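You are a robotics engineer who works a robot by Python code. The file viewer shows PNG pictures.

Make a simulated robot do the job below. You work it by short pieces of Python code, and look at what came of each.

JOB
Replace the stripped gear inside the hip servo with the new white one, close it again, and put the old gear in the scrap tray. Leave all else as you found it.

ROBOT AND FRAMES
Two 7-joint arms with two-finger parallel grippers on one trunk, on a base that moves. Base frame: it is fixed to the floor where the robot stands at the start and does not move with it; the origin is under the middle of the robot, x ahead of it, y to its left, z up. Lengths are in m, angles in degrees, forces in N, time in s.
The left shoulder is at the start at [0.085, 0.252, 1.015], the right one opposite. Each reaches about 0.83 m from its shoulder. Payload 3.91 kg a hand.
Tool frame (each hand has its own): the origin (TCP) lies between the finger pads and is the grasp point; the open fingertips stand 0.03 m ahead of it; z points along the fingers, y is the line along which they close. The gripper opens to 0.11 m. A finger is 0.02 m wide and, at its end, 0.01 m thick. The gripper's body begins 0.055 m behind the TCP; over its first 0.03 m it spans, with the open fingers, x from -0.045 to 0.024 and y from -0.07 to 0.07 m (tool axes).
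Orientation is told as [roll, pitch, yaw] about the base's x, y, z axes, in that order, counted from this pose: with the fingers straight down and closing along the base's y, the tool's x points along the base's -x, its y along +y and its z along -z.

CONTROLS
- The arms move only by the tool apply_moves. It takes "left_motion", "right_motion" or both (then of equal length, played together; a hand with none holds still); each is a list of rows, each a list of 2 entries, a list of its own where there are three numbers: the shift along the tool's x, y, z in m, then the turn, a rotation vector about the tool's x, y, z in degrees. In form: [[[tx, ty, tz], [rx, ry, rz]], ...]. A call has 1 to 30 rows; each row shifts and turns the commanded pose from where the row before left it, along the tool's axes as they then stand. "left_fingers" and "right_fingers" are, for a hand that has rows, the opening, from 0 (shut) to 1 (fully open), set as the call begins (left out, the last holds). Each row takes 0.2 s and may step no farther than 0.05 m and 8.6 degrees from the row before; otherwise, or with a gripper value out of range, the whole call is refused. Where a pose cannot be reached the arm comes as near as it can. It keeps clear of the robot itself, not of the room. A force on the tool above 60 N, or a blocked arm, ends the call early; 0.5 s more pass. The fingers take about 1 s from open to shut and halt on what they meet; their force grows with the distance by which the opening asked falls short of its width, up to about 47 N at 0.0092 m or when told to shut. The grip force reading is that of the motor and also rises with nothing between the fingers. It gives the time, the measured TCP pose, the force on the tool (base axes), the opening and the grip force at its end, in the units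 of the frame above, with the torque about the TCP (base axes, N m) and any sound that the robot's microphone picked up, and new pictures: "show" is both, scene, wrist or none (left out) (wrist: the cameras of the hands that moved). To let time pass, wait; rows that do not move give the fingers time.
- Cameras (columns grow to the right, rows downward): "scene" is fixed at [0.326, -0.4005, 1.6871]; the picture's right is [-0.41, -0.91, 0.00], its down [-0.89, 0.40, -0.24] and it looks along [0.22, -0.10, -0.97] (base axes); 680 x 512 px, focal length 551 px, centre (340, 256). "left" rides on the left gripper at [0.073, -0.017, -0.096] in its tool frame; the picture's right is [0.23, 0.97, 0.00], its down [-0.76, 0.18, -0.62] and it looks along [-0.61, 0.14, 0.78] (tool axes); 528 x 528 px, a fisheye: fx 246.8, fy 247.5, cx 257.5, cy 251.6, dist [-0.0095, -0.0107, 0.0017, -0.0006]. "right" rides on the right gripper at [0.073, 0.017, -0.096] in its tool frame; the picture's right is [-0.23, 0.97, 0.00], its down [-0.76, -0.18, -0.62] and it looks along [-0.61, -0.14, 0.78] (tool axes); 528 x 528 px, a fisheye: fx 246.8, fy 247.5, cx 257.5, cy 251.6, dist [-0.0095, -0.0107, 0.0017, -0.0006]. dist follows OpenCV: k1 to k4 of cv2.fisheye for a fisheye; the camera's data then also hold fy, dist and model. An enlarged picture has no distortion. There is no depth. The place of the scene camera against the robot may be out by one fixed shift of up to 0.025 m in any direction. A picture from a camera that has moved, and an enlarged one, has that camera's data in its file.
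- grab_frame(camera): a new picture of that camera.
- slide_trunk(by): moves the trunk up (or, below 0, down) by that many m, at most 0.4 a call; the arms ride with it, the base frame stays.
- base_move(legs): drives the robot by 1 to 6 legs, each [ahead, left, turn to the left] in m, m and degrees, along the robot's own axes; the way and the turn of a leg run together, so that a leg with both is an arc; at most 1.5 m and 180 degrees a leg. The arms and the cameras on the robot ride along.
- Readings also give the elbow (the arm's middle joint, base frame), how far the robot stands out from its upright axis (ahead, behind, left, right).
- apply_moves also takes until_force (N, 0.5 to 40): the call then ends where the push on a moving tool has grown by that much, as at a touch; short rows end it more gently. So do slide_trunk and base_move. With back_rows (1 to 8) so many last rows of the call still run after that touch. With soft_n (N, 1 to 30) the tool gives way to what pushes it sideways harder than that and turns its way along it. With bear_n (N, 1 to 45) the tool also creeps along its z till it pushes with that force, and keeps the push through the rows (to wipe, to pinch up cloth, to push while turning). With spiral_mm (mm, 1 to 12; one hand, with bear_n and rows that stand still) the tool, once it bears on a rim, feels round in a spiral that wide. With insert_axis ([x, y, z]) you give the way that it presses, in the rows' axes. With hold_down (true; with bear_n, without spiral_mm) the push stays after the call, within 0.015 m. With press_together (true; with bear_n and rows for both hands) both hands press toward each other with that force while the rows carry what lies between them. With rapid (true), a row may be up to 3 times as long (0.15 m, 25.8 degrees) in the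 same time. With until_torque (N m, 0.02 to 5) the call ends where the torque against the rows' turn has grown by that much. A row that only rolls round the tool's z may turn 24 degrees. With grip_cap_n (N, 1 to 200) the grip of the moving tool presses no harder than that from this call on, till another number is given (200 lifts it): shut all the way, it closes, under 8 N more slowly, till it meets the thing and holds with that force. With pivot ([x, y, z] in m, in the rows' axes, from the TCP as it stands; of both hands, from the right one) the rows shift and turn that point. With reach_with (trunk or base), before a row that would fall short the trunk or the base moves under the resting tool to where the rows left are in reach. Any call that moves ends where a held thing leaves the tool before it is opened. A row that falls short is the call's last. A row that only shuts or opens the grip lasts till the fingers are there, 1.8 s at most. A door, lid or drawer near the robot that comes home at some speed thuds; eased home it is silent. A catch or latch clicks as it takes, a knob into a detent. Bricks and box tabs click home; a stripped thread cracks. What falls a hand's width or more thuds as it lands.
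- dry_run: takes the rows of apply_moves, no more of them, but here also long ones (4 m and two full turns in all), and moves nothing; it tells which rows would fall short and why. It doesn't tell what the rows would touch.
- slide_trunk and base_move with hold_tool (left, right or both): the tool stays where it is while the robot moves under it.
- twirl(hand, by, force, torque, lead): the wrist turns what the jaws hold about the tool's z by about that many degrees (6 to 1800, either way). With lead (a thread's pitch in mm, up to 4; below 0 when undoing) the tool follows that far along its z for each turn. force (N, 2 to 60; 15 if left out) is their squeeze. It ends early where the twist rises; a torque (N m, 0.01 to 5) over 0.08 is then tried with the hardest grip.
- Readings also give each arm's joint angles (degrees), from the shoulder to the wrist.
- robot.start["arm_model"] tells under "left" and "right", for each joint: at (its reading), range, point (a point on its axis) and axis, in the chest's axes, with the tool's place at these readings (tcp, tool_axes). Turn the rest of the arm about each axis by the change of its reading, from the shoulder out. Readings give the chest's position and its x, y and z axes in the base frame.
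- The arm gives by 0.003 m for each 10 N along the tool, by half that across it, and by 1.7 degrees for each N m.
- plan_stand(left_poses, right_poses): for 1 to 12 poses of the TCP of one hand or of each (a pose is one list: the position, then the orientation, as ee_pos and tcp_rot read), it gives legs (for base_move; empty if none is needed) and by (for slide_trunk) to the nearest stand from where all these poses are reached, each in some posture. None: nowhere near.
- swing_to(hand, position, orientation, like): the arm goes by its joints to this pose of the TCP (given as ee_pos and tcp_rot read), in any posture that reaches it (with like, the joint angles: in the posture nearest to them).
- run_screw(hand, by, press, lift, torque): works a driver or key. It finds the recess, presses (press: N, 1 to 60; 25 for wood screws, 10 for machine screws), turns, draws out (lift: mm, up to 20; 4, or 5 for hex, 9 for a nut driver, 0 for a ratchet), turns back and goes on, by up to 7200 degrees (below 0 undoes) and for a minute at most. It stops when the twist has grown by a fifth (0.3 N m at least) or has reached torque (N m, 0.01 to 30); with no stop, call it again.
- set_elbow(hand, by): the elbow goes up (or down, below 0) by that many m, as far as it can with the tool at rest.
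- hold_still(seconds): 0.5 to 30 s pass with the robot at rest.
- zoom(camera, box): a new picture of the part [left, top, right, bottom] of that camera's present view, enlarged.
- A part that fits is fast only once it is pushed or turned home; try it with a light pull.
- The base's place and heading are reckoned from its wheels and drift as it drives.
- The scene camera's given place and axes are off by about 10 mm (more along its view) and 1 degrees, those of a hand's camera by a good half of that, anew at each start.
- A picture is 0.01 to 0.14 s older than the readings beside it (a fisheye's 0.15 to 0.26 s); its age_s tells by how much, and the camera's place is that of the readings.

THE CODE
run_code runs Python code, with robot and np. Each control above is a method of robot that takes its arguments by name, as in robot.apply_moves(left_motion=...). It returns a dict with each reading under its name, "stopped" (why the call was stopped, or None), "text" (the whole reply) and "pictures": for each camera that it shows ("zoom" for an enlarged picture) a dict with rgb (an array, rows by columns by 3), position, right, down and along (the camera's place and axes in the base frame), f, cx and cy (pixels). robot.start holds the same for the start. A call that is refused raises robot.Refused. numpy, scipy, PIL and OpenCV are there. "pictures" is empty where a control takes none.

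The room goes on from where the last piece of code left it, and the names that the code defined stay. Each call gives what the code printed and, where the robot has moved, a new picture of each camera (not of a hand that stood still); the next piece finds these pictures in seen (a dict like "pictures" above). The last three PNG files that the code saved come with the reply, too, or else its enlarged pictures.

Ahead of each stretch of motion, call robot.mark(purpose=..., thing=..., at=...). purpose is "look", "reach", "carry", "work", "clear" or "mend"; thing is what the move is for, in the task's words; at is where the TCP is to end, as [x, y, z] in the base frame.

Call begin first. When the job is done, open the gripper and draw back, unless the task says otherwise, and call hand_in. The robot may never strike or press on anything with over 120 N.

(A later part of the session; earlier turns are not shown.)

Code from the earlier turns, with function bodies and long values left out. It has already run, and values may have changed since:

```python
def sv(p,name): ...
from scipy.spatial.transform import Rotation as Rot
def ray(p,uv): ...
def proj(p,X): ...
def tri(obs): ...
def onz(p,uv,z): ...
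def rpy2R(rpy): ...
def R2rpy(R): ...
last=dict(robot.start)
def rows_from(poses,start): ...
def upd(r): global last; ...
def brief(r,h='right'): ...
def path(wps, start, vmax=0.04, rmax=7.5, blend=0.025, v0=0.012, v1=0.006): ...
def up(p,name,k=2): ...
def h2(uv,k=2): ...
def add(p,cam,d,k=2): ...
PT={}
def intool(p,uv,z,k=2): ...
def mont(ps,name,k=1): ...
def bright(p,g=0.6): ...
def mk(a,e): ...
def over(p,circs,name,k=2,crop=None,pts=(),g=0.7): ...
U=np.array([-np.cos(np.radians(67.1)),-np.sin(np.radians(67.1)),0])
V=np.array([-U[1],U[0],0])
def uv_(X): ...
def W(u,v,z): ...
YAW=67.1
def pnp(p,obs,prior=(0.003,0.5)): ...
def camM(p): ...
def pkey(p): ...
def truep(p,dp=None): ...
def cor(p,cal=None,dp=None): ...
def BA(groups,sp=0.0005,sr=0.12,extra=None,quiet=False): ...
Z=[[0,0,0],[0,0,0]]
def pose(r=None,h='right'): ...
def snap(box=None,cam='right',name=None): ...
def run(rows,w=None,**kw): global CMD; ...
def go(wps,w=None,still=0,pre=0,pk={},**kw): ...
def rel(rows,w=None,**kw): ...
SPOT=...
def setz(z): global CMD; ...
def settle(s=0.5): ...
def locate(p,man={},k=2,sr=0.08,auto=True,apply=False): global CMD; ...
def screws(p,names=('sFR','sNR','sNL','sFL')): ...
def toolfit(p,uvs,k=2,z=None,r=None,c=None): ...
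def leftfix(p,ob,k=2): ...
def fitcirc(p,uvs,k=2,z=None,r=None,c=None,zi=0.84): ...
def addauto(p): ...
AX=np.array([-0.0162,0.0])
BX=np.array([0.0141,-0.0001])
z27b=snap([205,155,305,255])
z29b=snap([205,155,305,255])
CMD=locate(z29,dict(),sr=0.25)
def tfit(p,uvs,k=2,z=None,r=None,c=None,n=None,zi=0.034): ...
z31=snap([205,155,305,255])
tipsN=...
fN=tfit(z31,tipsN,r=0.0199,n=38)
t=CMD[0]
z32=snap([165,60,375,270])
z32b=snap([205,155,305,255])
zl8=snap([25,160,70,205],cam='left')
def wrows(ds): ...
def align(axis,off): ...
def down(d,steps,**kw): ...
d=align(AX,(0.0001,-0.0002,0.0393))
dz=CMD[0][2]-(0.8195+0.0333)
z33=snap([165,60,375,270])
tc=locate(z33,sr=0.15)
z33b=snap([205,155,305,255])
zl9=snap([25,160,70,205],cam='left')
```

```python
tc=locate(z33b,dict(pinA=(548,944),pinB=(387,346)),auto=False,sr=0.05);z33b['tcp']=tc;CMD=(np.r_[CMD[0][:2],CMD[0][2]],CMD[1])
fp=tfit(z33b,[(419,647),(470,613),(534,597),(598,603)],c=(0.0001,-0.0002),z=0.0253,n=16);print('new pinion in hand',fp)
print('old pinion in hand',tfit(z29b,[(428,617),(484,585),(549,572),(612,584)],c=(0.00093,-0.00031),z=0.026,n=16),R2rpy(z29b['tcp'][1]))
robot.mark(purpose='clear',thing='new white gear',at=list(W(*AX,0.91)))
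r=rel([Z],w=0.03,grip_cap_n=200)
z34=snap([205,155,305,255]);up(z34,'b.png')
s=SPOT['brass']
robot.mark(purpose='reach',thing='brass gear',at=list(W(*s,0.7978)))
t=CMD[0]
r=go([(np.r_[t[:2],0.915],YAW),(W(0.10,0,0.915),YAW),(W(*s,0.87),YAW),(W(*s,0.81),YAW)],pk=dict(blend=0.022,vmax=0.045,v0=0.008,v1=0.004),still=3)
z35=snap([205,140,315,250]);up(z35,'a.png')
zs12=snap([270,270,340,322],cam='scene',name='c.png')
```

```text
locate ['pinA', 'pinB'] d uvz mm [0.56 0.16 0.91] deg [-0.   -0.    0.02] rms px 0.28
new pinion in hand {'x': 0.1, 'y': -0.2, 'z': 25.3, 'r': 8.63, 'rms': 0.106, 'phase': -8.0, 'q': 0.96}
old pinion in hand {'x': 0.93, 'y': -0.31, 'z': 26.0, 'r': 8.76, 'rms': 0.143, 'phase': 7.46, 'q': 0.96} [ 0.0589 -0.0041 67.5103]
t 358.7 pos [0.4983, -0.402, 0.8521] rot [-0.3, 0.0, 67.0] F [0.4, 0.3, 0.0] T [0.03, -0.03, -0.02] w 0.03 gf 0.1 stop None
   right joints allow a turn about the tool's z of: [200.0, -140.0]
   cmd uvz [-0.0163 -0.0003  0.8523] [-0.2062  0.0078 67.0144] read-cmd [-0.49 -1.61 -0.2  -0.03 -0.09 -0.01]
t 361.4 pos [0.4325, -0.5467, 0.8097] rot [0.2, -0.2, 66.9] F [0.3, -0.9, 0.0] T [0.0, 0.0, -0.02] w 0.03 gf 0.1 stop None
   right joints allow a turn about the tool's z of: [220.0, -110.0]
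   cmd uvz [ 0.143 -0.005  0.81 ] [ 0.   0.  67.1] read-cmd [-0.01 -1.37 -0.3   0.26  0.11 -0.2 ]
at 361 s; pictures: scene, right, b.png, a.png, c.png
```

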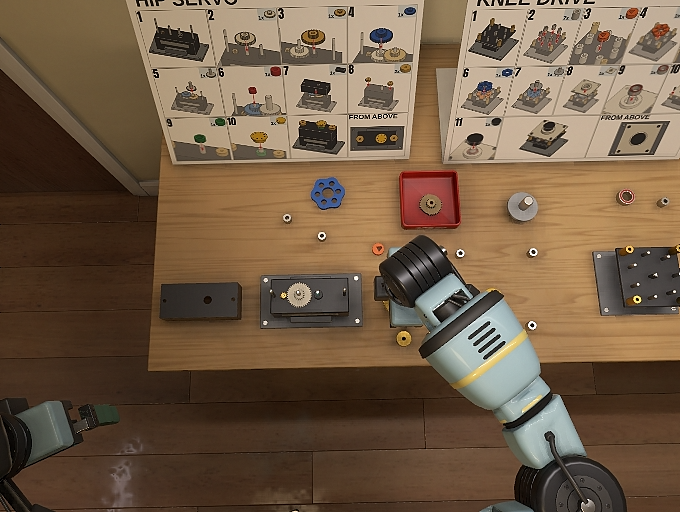

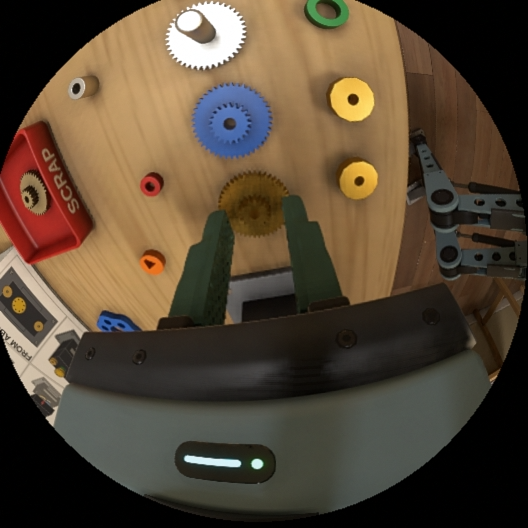

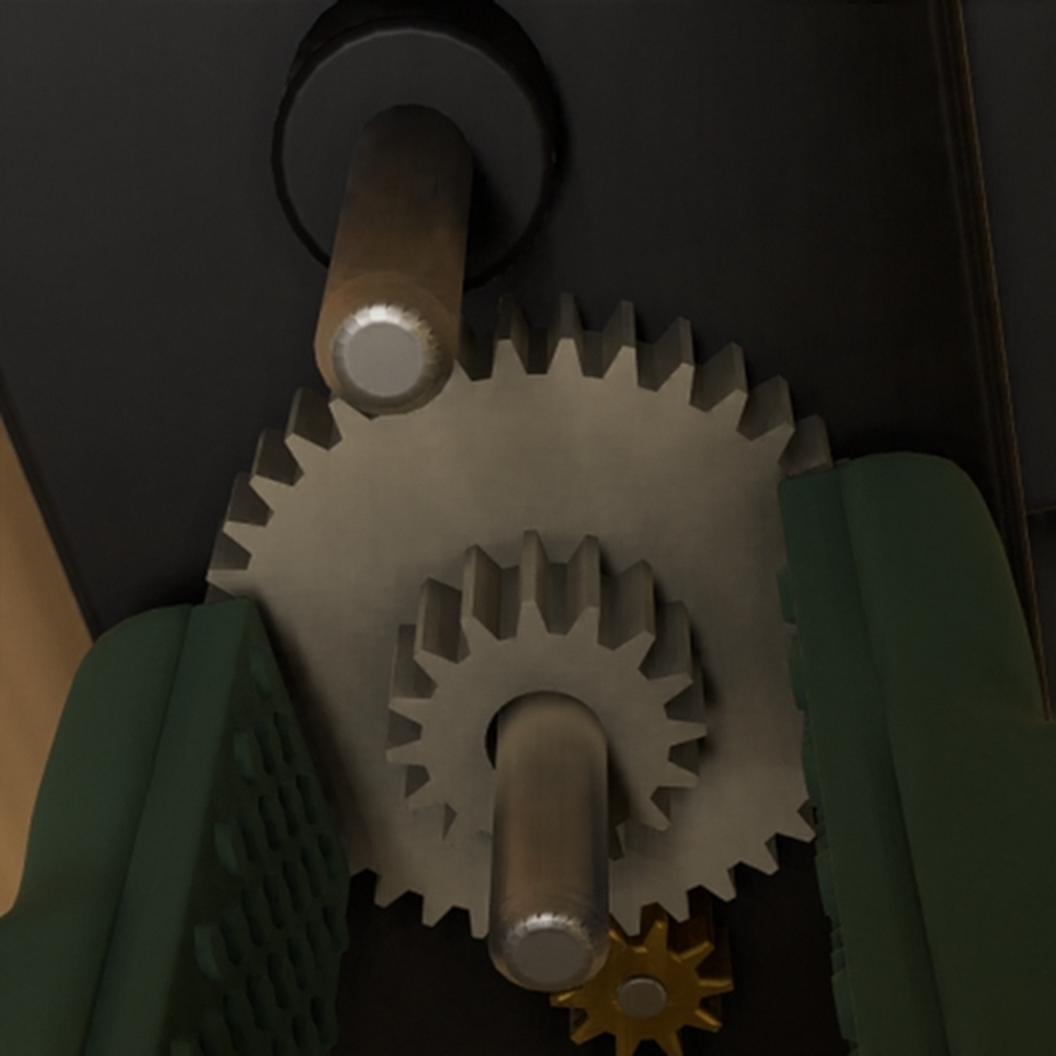

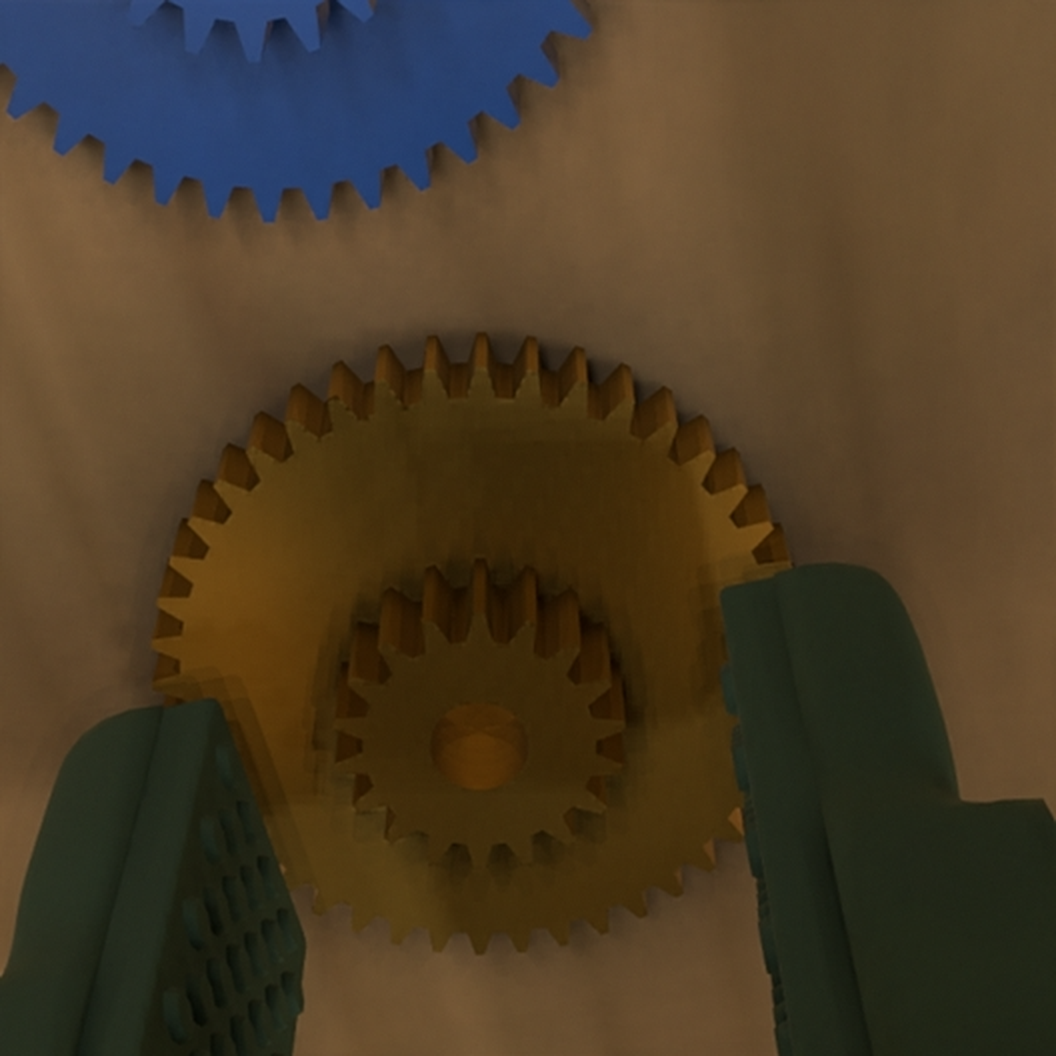

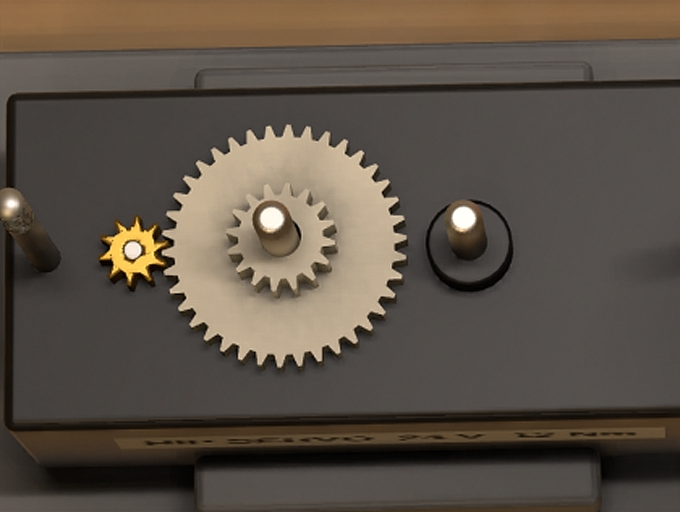

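```python
z34['tcp']=locate(z34,dict(pinA=(548,956),pinB=(385,355)),auto=False,sr=0.05)
def phase(f,n):
    m=np.mean(np.exp(1j*n*np.radians(f['ang'])));return np.degrees(np.angle(m))/n,abs(m)
f=fitcirc(z34,[(402,803),(387,756),(392,703),(418,653),(466,618),(529,602),(594,609),(651,637),(690,680),(706,731),(696,783),(666,827)],z=0.8275);print(f,phase(f,16));alpha=phase(f,16)[0];cw=f['c']
# gear centre offset shifts the tooth at the mesh point
lat=np.radians(alpha)*0.008+cw[1]-BX[1]
need=(-np.degrees(lat/0.022)+360/88+0.4+4.09)%8.1818-4.09;print('brass needs',need)
f=tfit(z35,[(153,646),(159,600),(172,559),(191,520),(217,484),(248,452),(286,423),(330,401),(378,382),(428,371),(480,368),(532,371),(583,383),(630,400),(673,424),(712,451),(745,485),(772,522),(317,913),(355,930),(395,943),(437,951),(480,953),(522,951),(563,945),(604,933),(643,916),(679,895),(712,869)],r=0.0229,n=44,zi=0.046);print(f)
print(tfit(z27b,[(158,562),(174,511),(198,463),(230,420),(270,379),(317,345),(371,317),(429,296),(490,284),(553,280),(615,286),(676,298),(734,321),(786,350),(834,385),(875,426),(548,979),(597,976),(648,968)],r=0.0229,n=44))
```

```text
locate ['pinA', 'pinB'] d uvz mm [ 0.5   0.17 -0.16] deg [-0.   -0.    0.02] rms px 0.19
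{'c': array([-0.0159,  0.0003]), 'z': 0.8275, 'r': 0.00882, 'rms': 0.061, 'ang': array([ 102.8,   82. ,   59.4,   36.6,   14.6,   -8.2,  -30.8,  -53.7,  -76. ,  -97.9, -120.3, -142.3])} (np.float64(-8.230840459549134), np.float64(0.9876820405510356))
brass needs -1.7656429965441216
{'x': -1.78, 'y': -1.87, 'z': 45.55, 'r': 22.9, 'rms': 0.052, 'phase': 2.63, 'q': 0.96}
{'x': -0.06, 'y': -0.15, 'z': 32.93, 'r': 22.9, 'rms': 0.028, 'phase': 2.47, 'q': 1.0}
at 361 s; pictures: none, as the robot has not moved
```

```python
def approach(d,rz,ks=(0.35,0.35,0.2,0.1)):
    # shift d (tool axes as they stand now) with a turn rz about tool z
    t,R=CMD;ps=[];c=0
    for k in ks:
        c+=k;lat=min(1,c*1.6);ps.append((t+R@np.array([d[0]*lat,d[1]*lat,d[2]*c]),R@Rot.from_rotvec([0,0,rz*lat],degrees=True).as_matrix()))
    return run(rows_from(ps,CMD))
r=approach((-0.00178,-0.00172,0.01235),-4.3)
r=rel([Z,Z,Z],w=0,grip_cap_n=22)
z36=snap([205,155,305,255]);up(z36,'a.png')
robot.mark(purpose='carry',thing='brass gear onto its pin',at=list(W(*BX,0.86)))
t=CMD[0]
r=go([(np.r_[t[:2],0.885],71.4),(W(0.10,0,0.922),YAW),(W(*BX,0.922),YAW),(W(*BX,0.8875),YAW)],pk=dict(blend=0.018,vmax=0.04,v0=0.005,v1=0.003),still=3)
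z37=snap([165,70,375,280]);tc=locate(z37,sr=0.15);up(z37,'b.png')
z37b=snap([205,155,305,255]);up(z37b,'c.png')
```

```text
t 362.6 pos [0.434, -0.5446, 0.7984] rot [0.2, -0.2, 71.4] F [0.1, 0.0, 1.1] T [0.05, 0.01, -0.03] w 0.03 gf 0.0 stop None
   right joints allow a turn about the tool's z of: [230.0, -110.0]
   cmd uvz [ 0.1412 -0.0033  0.7977] [ 0.   0.  71.4] read-cmd [-0.79 -0.25  0.75  0.25  0.13  0.  ]
t 364.2 pos [0.4339, -0.5446, 0.7983] rot [0.2, -0.2, 71.4] F [-0.6, 0.4, 0.4] T [-0.01, -0.02, 0.01] w 0.0161 gf 18.7 stop None
   right joints allow a turn about the tool's z of: [230.0, -110.0]
   cmd uvz [ 0.1412 -0.0033  0.7977] [ 0.   0.  71.4] read-cmd [-0.89 -0.25  0.65  0.25  0.13  0.  ]
t 366.9 pos [0.4876, -0.4291, 0.8872] rot [0.3, -0.1, 66.9] F [-0.6, -0.1, -1.1] T [0.02, -0.03, -0.03] w 0.0161 gf 18.5 stop None
   right joints allow a turn about the tool's z of: [200.0, -130.0]
   cmd uvz [ 0.0141 -0.0001  0.8875] [ 0.   0.  67.1] read-cmd [ 0.42 -0.61 -0.3   0.21  0.24 -0.2 ]
locate ['sFR', 'sNR'] d uvz mm [-0.03 -0.15  0.16] deg [ 0.    0.   -0.12] rms px 0.23
at 367 s; pictures: scene, right, a.png, b.png, c.png
```

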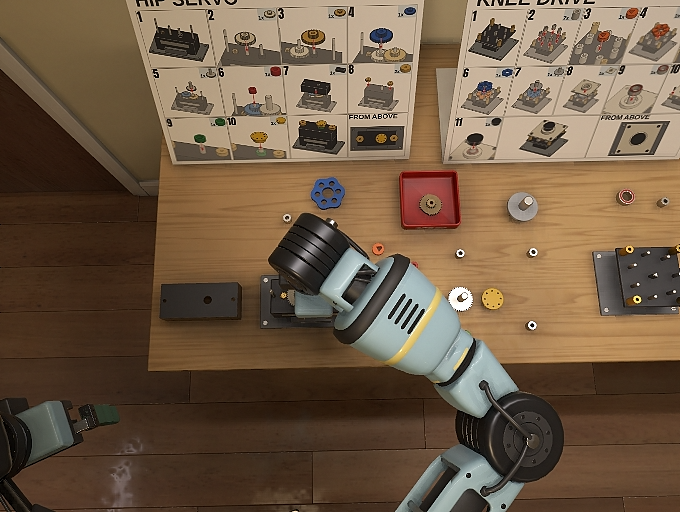

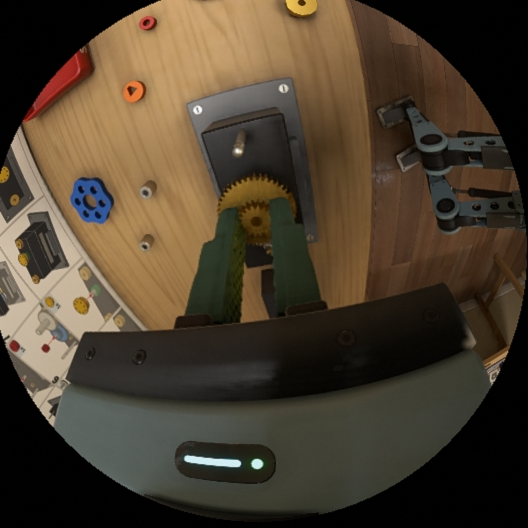

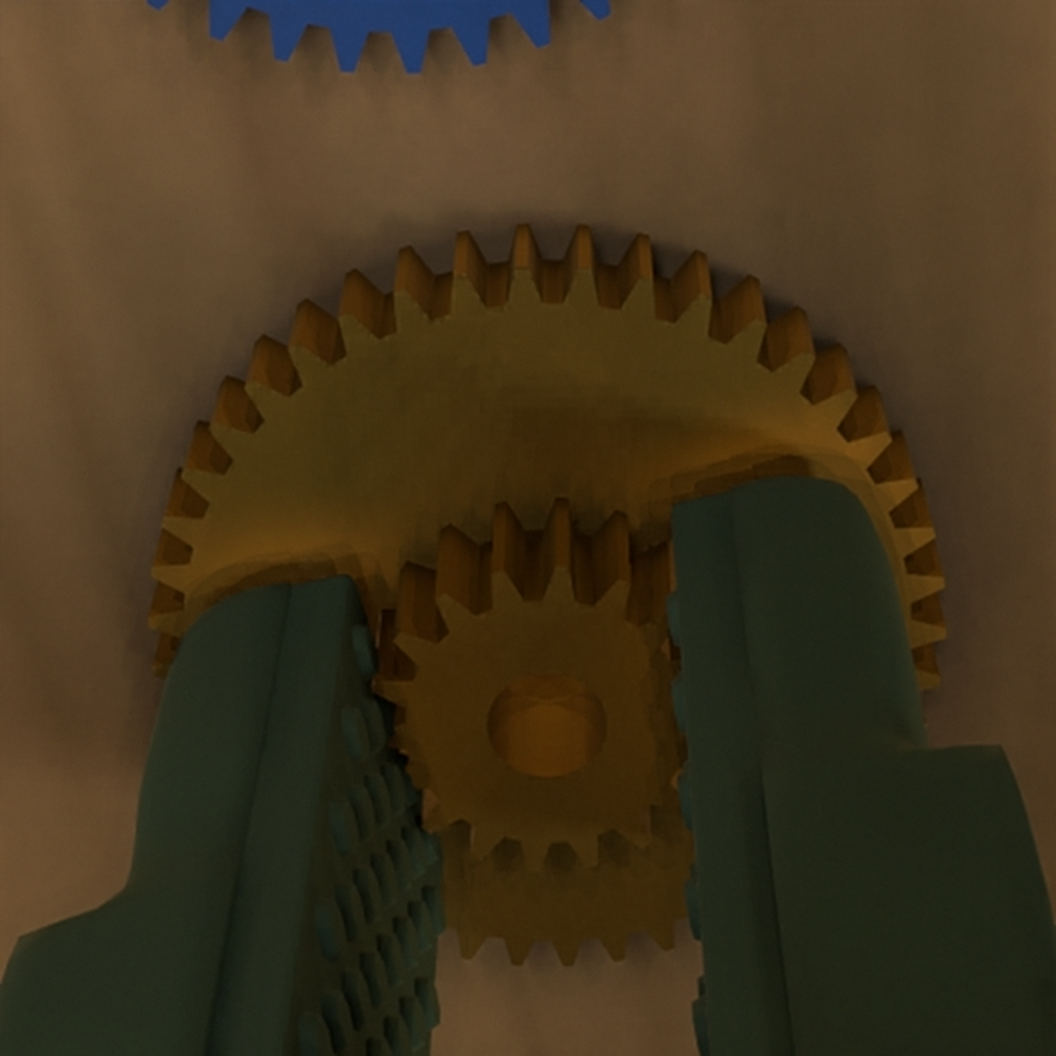

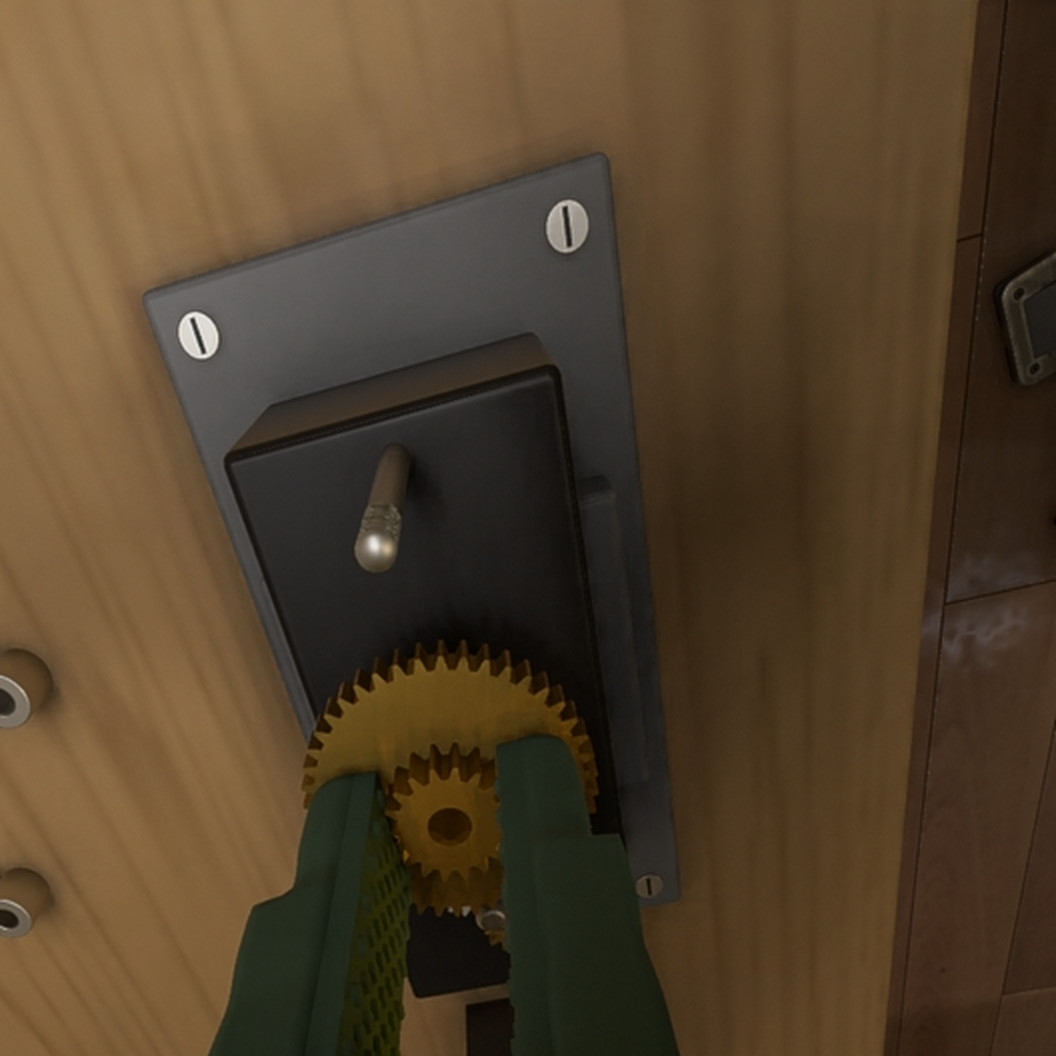

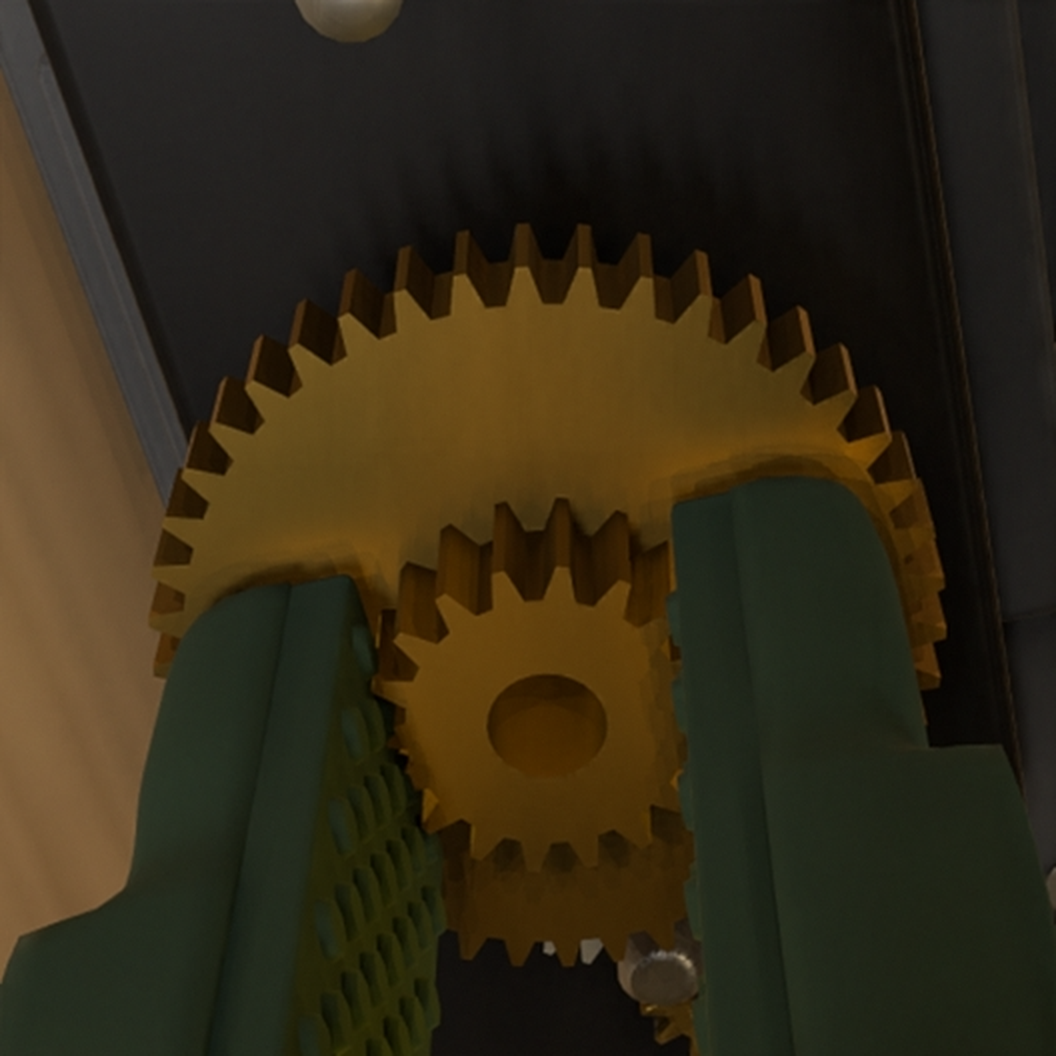

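```python
tc=locate(z37,dict(studR=(375,550),sNL=(649,887),pinA=(491,921),spA=(6,702),spB=(8,918)),sr=0.2,apply=True);z37b['tcp']=tc
print(uv_(CMD[0]),R2rpy(CMD[1]))
fB=tfit(z37b,[(152,572),(164,523),(184,474),(213,428),(249,385),(292,347),(343,316),(399,291),(460,275),(522,267),(584,268),(646,278),(705,296),(760,321),(808,355),(851,392),(888,438),(468,957),(518,965),(569,966),(620,961)],r=0.0229,n=44);print(fB)
d=align(BX,(fB['x']/1e3,fB['y']/1e3,0.039))
dz=CMD[0][2]-(0.8267+fB['z']/1e3);print(dz,'phase on the servo',fB['phase']+R2rpy(CMD[1])[2]-67.1)
r=down(d,[0.001,0.002,0.002,0.002,0.003,0.004,0.003,0.002,0.002,0.002,0.002,dz-0.025+0.0003],until_force=5)
settle()
z38=snap([165,70,375,280]);tc=locate(z38,sr=0.15)
z38b=snap([205,170,305,270]);up(z38b,'b.png')
zl10=snap([25,160,70,205],cam='left');up(zl10,'c.png')
```

```text
locate ['studR', 'sNL', 'pinA', 'spA', 'spB', 'sFR', 'sNR'] d uvz mm [0.38 0.24 0.49] deg [ 0.1  -0.01 -0.32] rms px 0.62
[0.0145 0.0001 0.888 ] [ 0.0294 -0.0955 66.778 ]
{'x': 0.32, 'y': -0.2, 'z': 33.79, 'r': 22.9, 'rms': 0.042, 'phase': -1.84, 'q': 1.0}
part at [0.0147 0.0003 0.849 ] correction uv mm -0.6344096150611125 -0.4168642291088553
0.02749556769741257 phase on the servo -2.1620147810934043
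t 369.7 pos [0.4876, -0.4288, 0.8619] rot [0.3, -0.2, 66.9] F [0.1, 0.0, 0.5] T [0.03, -0.03, 0.03] w 0.0161 gf 17.8 stop None
   right joints allow a turn about the tool's z of: [200.0, -130.0]
   cmd uvz [ 0.0138 -0.0003  0.8602] [ 0.0294 -0.0955 66.778 ] read-cmd [ 0.48 -0.61  1.71  0.2   0.21  0.12]
F [-0.2, 0.3, 0.2] T [0.02, 0.02, 0.03] [0.4877, -0.4288, 0.8619] w 0.0161
locate ['sFR', 'sNR'] d uvz mm [ 0.17 -0.04  0.36] deg [-0.   -0.    0.03] rms px 0.05
at 370 s; pictures: scene, right, b.png, c.png
```

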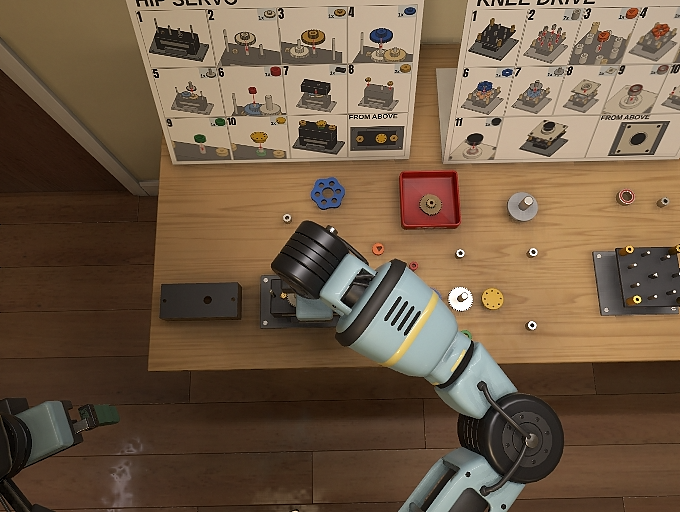

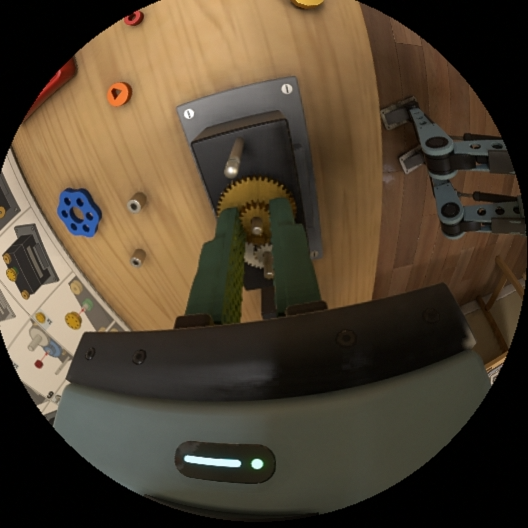

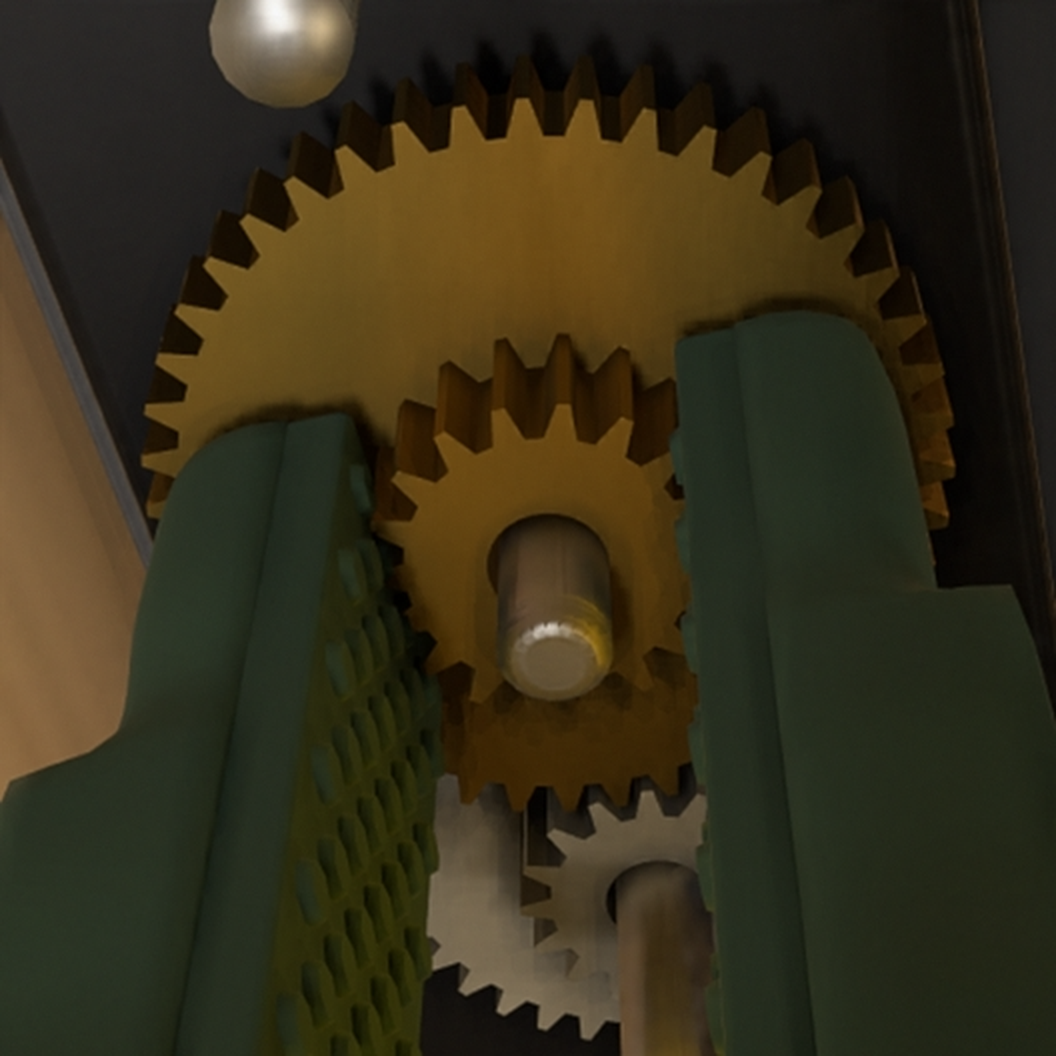

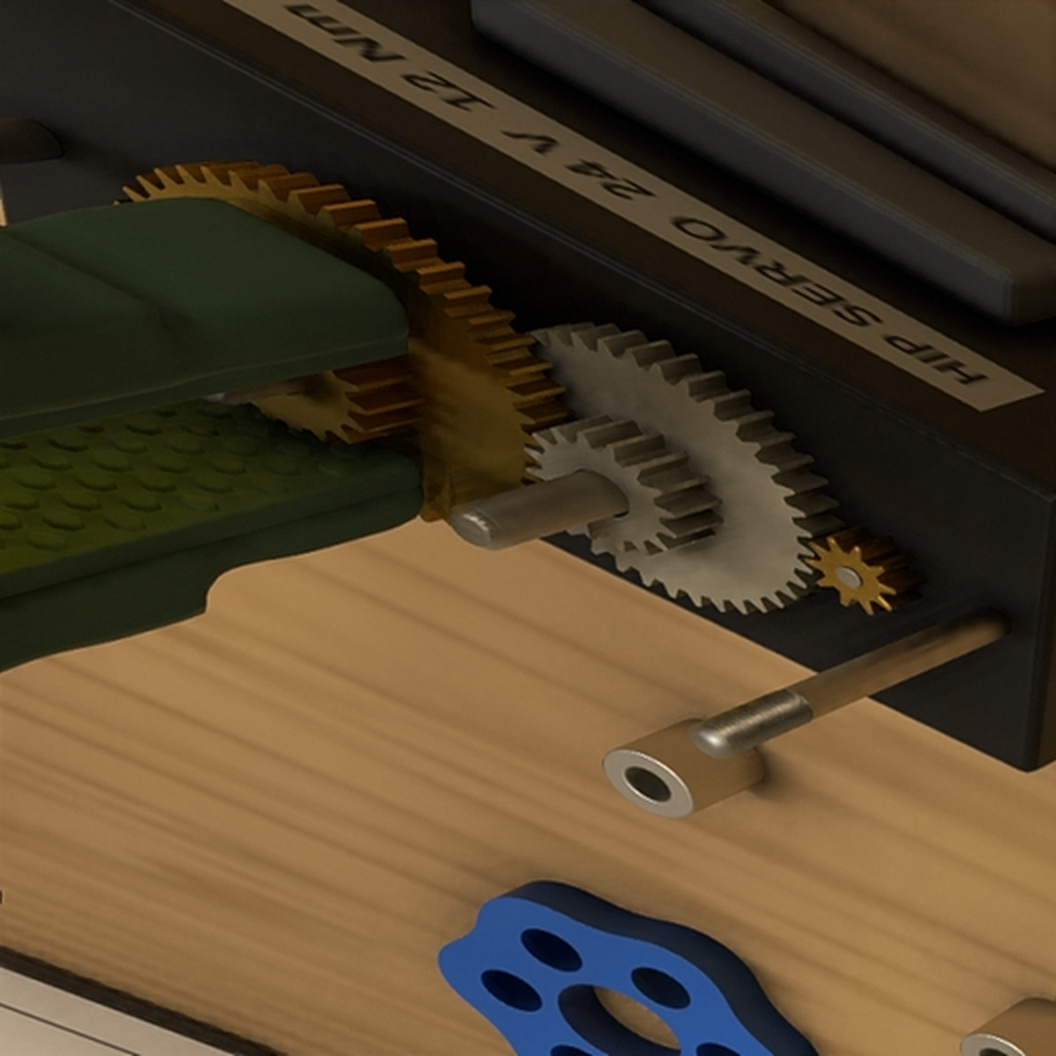

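```python
robot.mark(purpose='clear',thing='brass gear',at=list(W(*BX,0.91)))
r=rel([Z],w=0.032,grip_cap_n=200)
z39=snap([205,170,305,270]);up(z39,'b.png')
s=SPOT['blue']
robot.mark(purpose='reach',thing='blue gear',at=list(W(*s,0.798)))
t=CMD[0]
r=go([(np.r_[t[:2],0.915],YAW),(W(0.12,0,0.915),YAW),(W(*s,0.87),YAW),(W(s[0]-0.001,s[1]+0.001,0.81),YAW)],pk=dict(blend=0.018,vmax=0.045,v0=0.008,v1=0.004),still=3)
z40=snap([205,140,315,250]);up(z40,'a.png')
zs13=snap([275,270,345,322],cam='scene',name='c.png')
```

```text
t 370.7 pos [0.4859, -0.4281, 0.8618] rot [0.3, -0.2, 66.9] F [-0.3, 0.5, 0.3] T [0.02, -0.02, -0.02] w 0.0325 gf 0.1 stop None
   right joints allow a turn about the tool's z of: [200.0, -130.0]
   cmd uvz [ 0.0138 -0.0003  0.8602] [ 0.0294 -0.0955 66.778 ] read-cmd [-1.22  0.09  1.61  0.2   0.21  0.12]
t 373.4 pos [0.4146, -0.5959, 0.8098] rot [0.3, -0.2, 67.3] F [0.1, 0.1, 0.9] T [0.01, 0.04, 0.04] w 0.0325 gf 0.0 stop None
   right joints allow a turn about the tool's z of: [230.0, -100.0]
   cmd uvz [ 0.196 -0.004  0.81 ] [ 0.   0.  67.1] read-cmd [ 1.79 -1.36 -0.2   0.3   0.2   0.2 ]
at 373 s; pictures: scene, right, b.png, a.png, c.png
```

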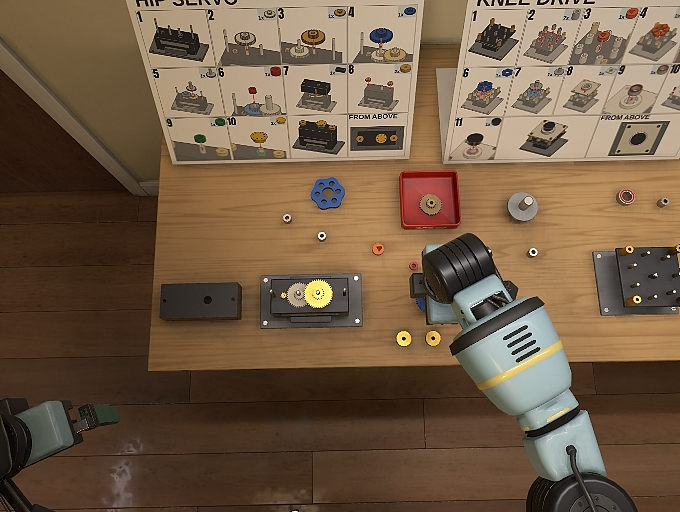

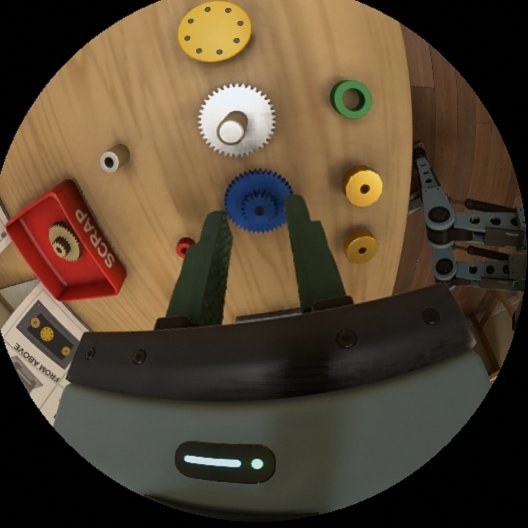

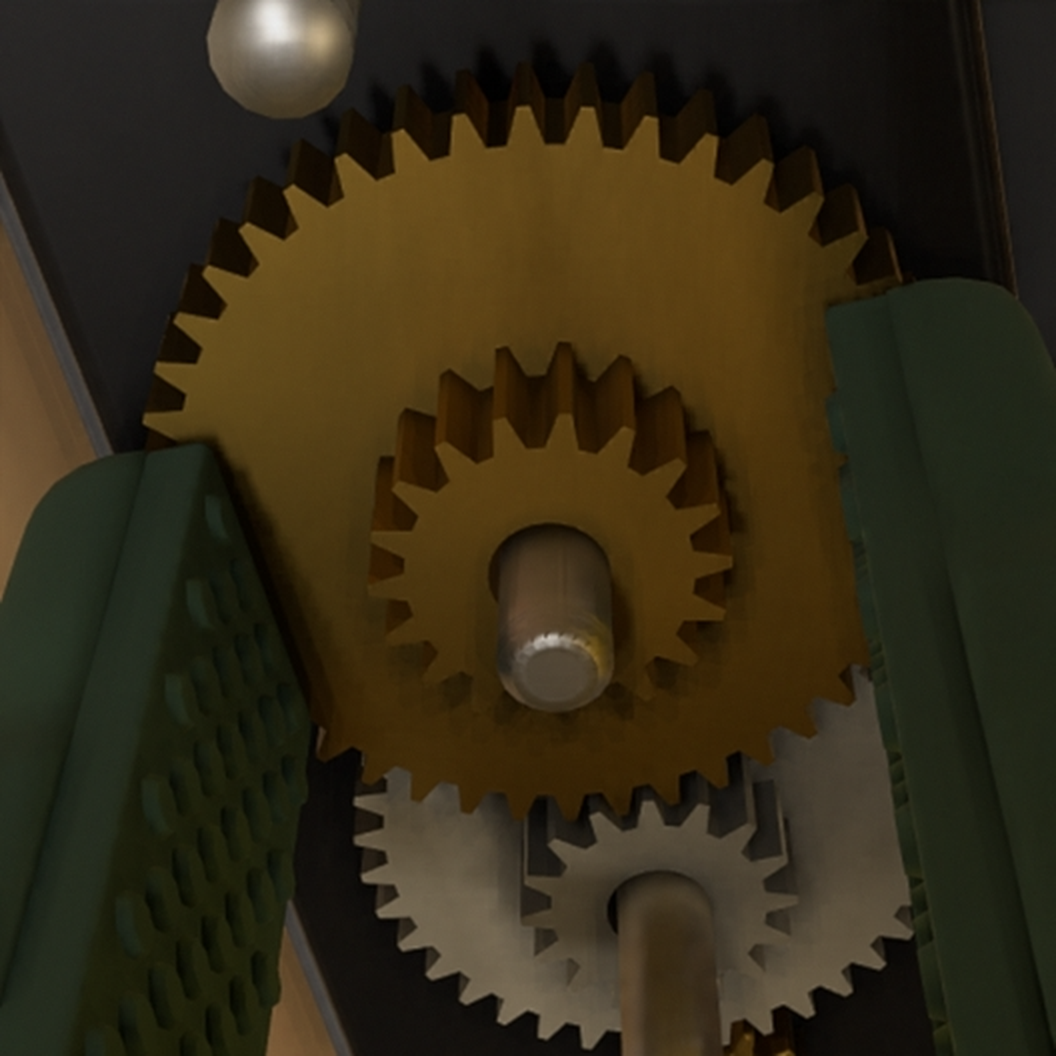

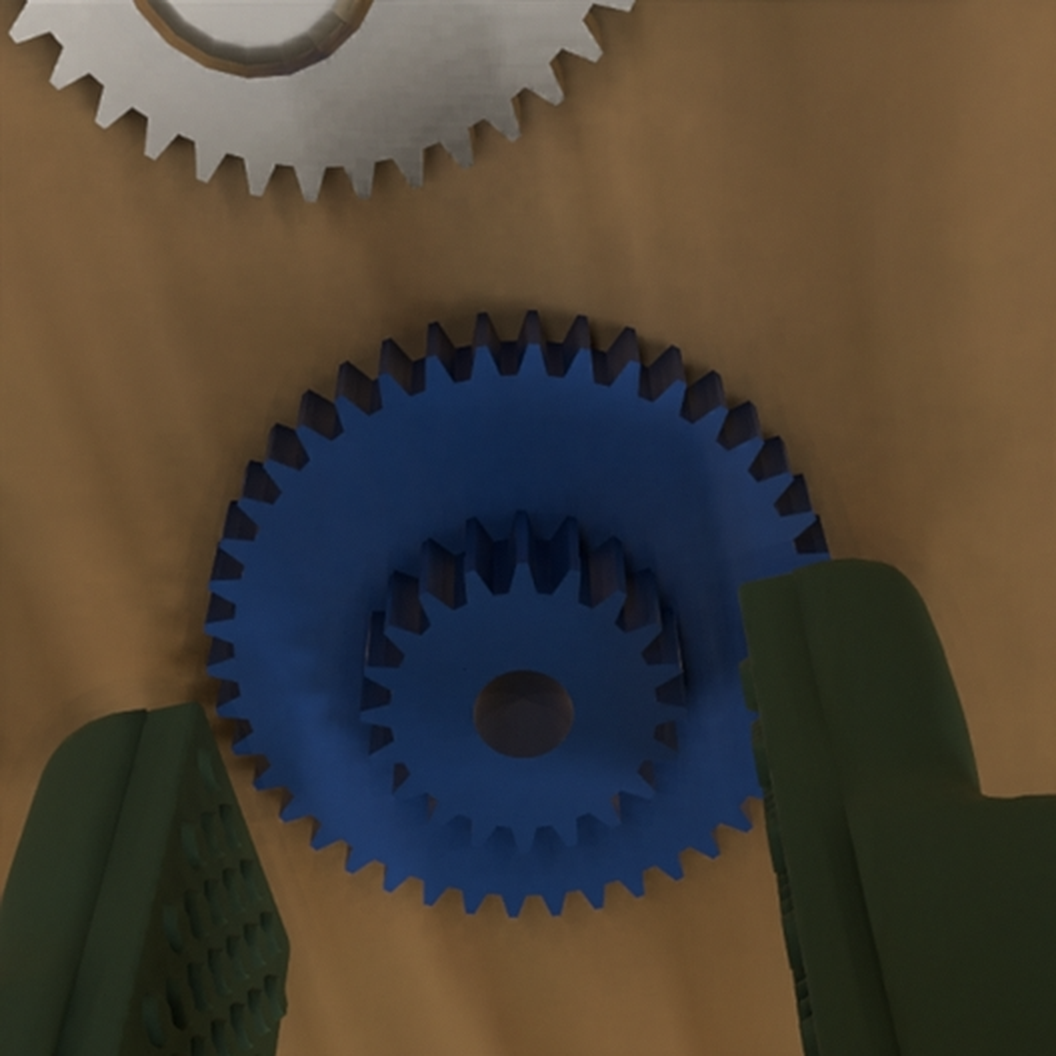

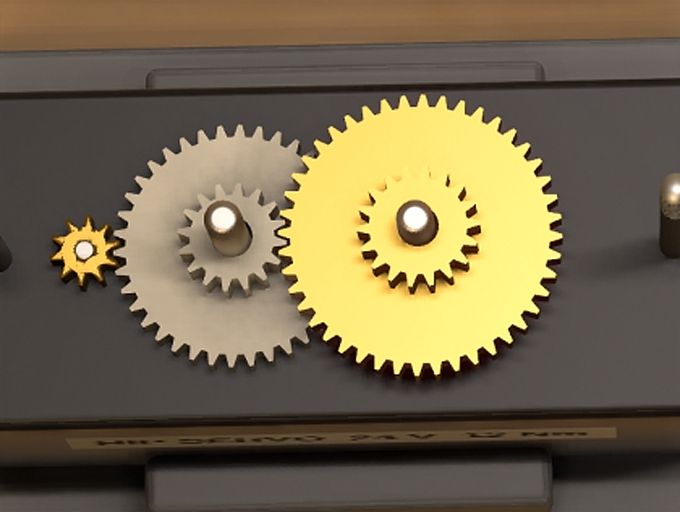

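```python
z39['tcp']=locate(z39,dict(pinB=(555,672),studR=(280,48)),auto=False,sr=0.05)
f=fitcirc(z39,[(385,640),(368,590),(372,537),(396,487),(441,447),(499,421),(564,415),(629,429),(684,462),(719,509),(732,562),(725,615),(696,663)],z=0.8346);print(f,phase(f,18));beta=phase(f,18)[0]
lat=-np.radians(beta)*0.009+f['c'][1]-AX[1]
need=(np.degrees(lat/0.021)+4.286+0.3+4.286)%8.571-4.286;print('blue needs',need)
f=tfit(z40,[(206,629),(210,586),(219,543),(240,501),(266,463),(300,428),(338,398),(383,373),(432,356),(481,346),(533,344),(585,349),(634,361),(681,381),(724,407),(761,438),(791,474),(814,514),(209,673),(219,714),(236,753),(258,788),(285,820),(316,849),(350,872),(388,891),(429,905),(470,913),(513,917),(556,915),(599,908),(640,897),(679,879),(716,857),(749,830)],r=0.0218,n=42,zi=0.046);print(f)
rz=((need-f['phase'])+4.286)%8.571-4.286;print('turn about tool z',rz)
r=approach((f['x']/1e3,f['y']/1e3+0.0002,f['z']/1e3-0.0334),rz)
r=rel([Z,Z,Z],w=0,grip_cap_n=22)
z41=snap([205,155,305,255]);up(z41,'a.png')
robot.mark(purpose='carry',thing='blue gear onto the left pin',at=list(W(*AX,0.868)))
t=CMD[0];y0=R2rpy(CMD[1])[2]
r=go([(np.r_[t[:2],0.875],y0),(W(0.11,0,0.922),YAW),(W(*AX,0.922),YAW),(W(*AX,0.8905),YAW)],pk=dict(blend=0.018,vmax=0.04,v0=0.005,v1=0.003),still=3)
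z42=snap([165,60,375,270]);tc=locate(z42,sr=0.15);up(z42,'b.png')
z42b=snap([205,155,305,255]);up(z42b,'c.png')
```

```text
locate ['pinB', 'studR'] d uvz mm [ 0.24  0.39 -1.25] deg [-0. -0. -0.] rms px 0.04
{'c': array([0.0145, 0.0001]), 'z': 0.8346, 'r': 0.00984, 'rms': 0.056, 'ang': array([ 100.3,   81. ,   61.4,   41.7,   21.7,    1.8,  -17.9,  -38.1,  -58.3,  -78.2,  -97.9, -117.8, -138.2])} (np.float64(1.656906217106508), np.float64(0.9881497810825597))
blue needs 4.121450676296135
{'x': 0.41, 'y': 1.62, 'z': 44.65, 'r': 21.8, 'rms': 0.035, 'phase': 2.44, 'q': 0.98}
turn about tool z 1.6814506762961354
t 374.5 pos [0.4117, -0.5953, 0.8001] rot [0.3, -0.1, 65.6] F [-0.1, 0.0, 0.7] T [-0.04, 0.0, -0.01] w 0.0325 gf 0.1 stop None
   right joints allow a turn about the tool's z of: [230.0, -110.0]
   cmd uvz [ 0.1964 -0.0058  0.7988] [ 0.      0.     65.4185] read-cmd [ 0.73 -1.09  1.35  0.22  0.23  0.18]
t 376.1 pos [0.4114, -0.595, 0.8001] rot [-0.2, -0.2, 65.7] F [0.2, -0.2, -0.5] T [-0.01, 0.0, 0.01] w 0.0181 gf 23.1 stop None
   right joints allow a turn about the tool's z of: [230.0, -110.0]
   cmd uvz [ 0.1964 -0.0058  0.7988] [ 0.      0.     65.4185] read-cmd [ 0.43 -0.79  1.35  0.1  -0.26  0.28]
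t 379.2 pos [0.4979, -0.4007, 0.8901] rot [0.1, -0.2, 67.2] F [-0.3, 0.2, -0.1] T [0.0, -0.01, 0.0] w 0.0181 gf 22.9 stop None
   right joints allow a turn about the tool's z of: [200.0, -140.0]
   cmd uvz [-0.0162 -0.      0.8905] [ 0.   0.  67.1] read-cmd [-1.16 -0.08 -0.4   0.22  0.01  0.1 ]
locate ['sFR', 'sNR'] d uvz mm [-0.01 -0.46 -0.6 ] deg [ 0.    0.   -0.01] rms px 0.02
at 379 s; pictures: scene, right, a.png, b.png, c.png
```

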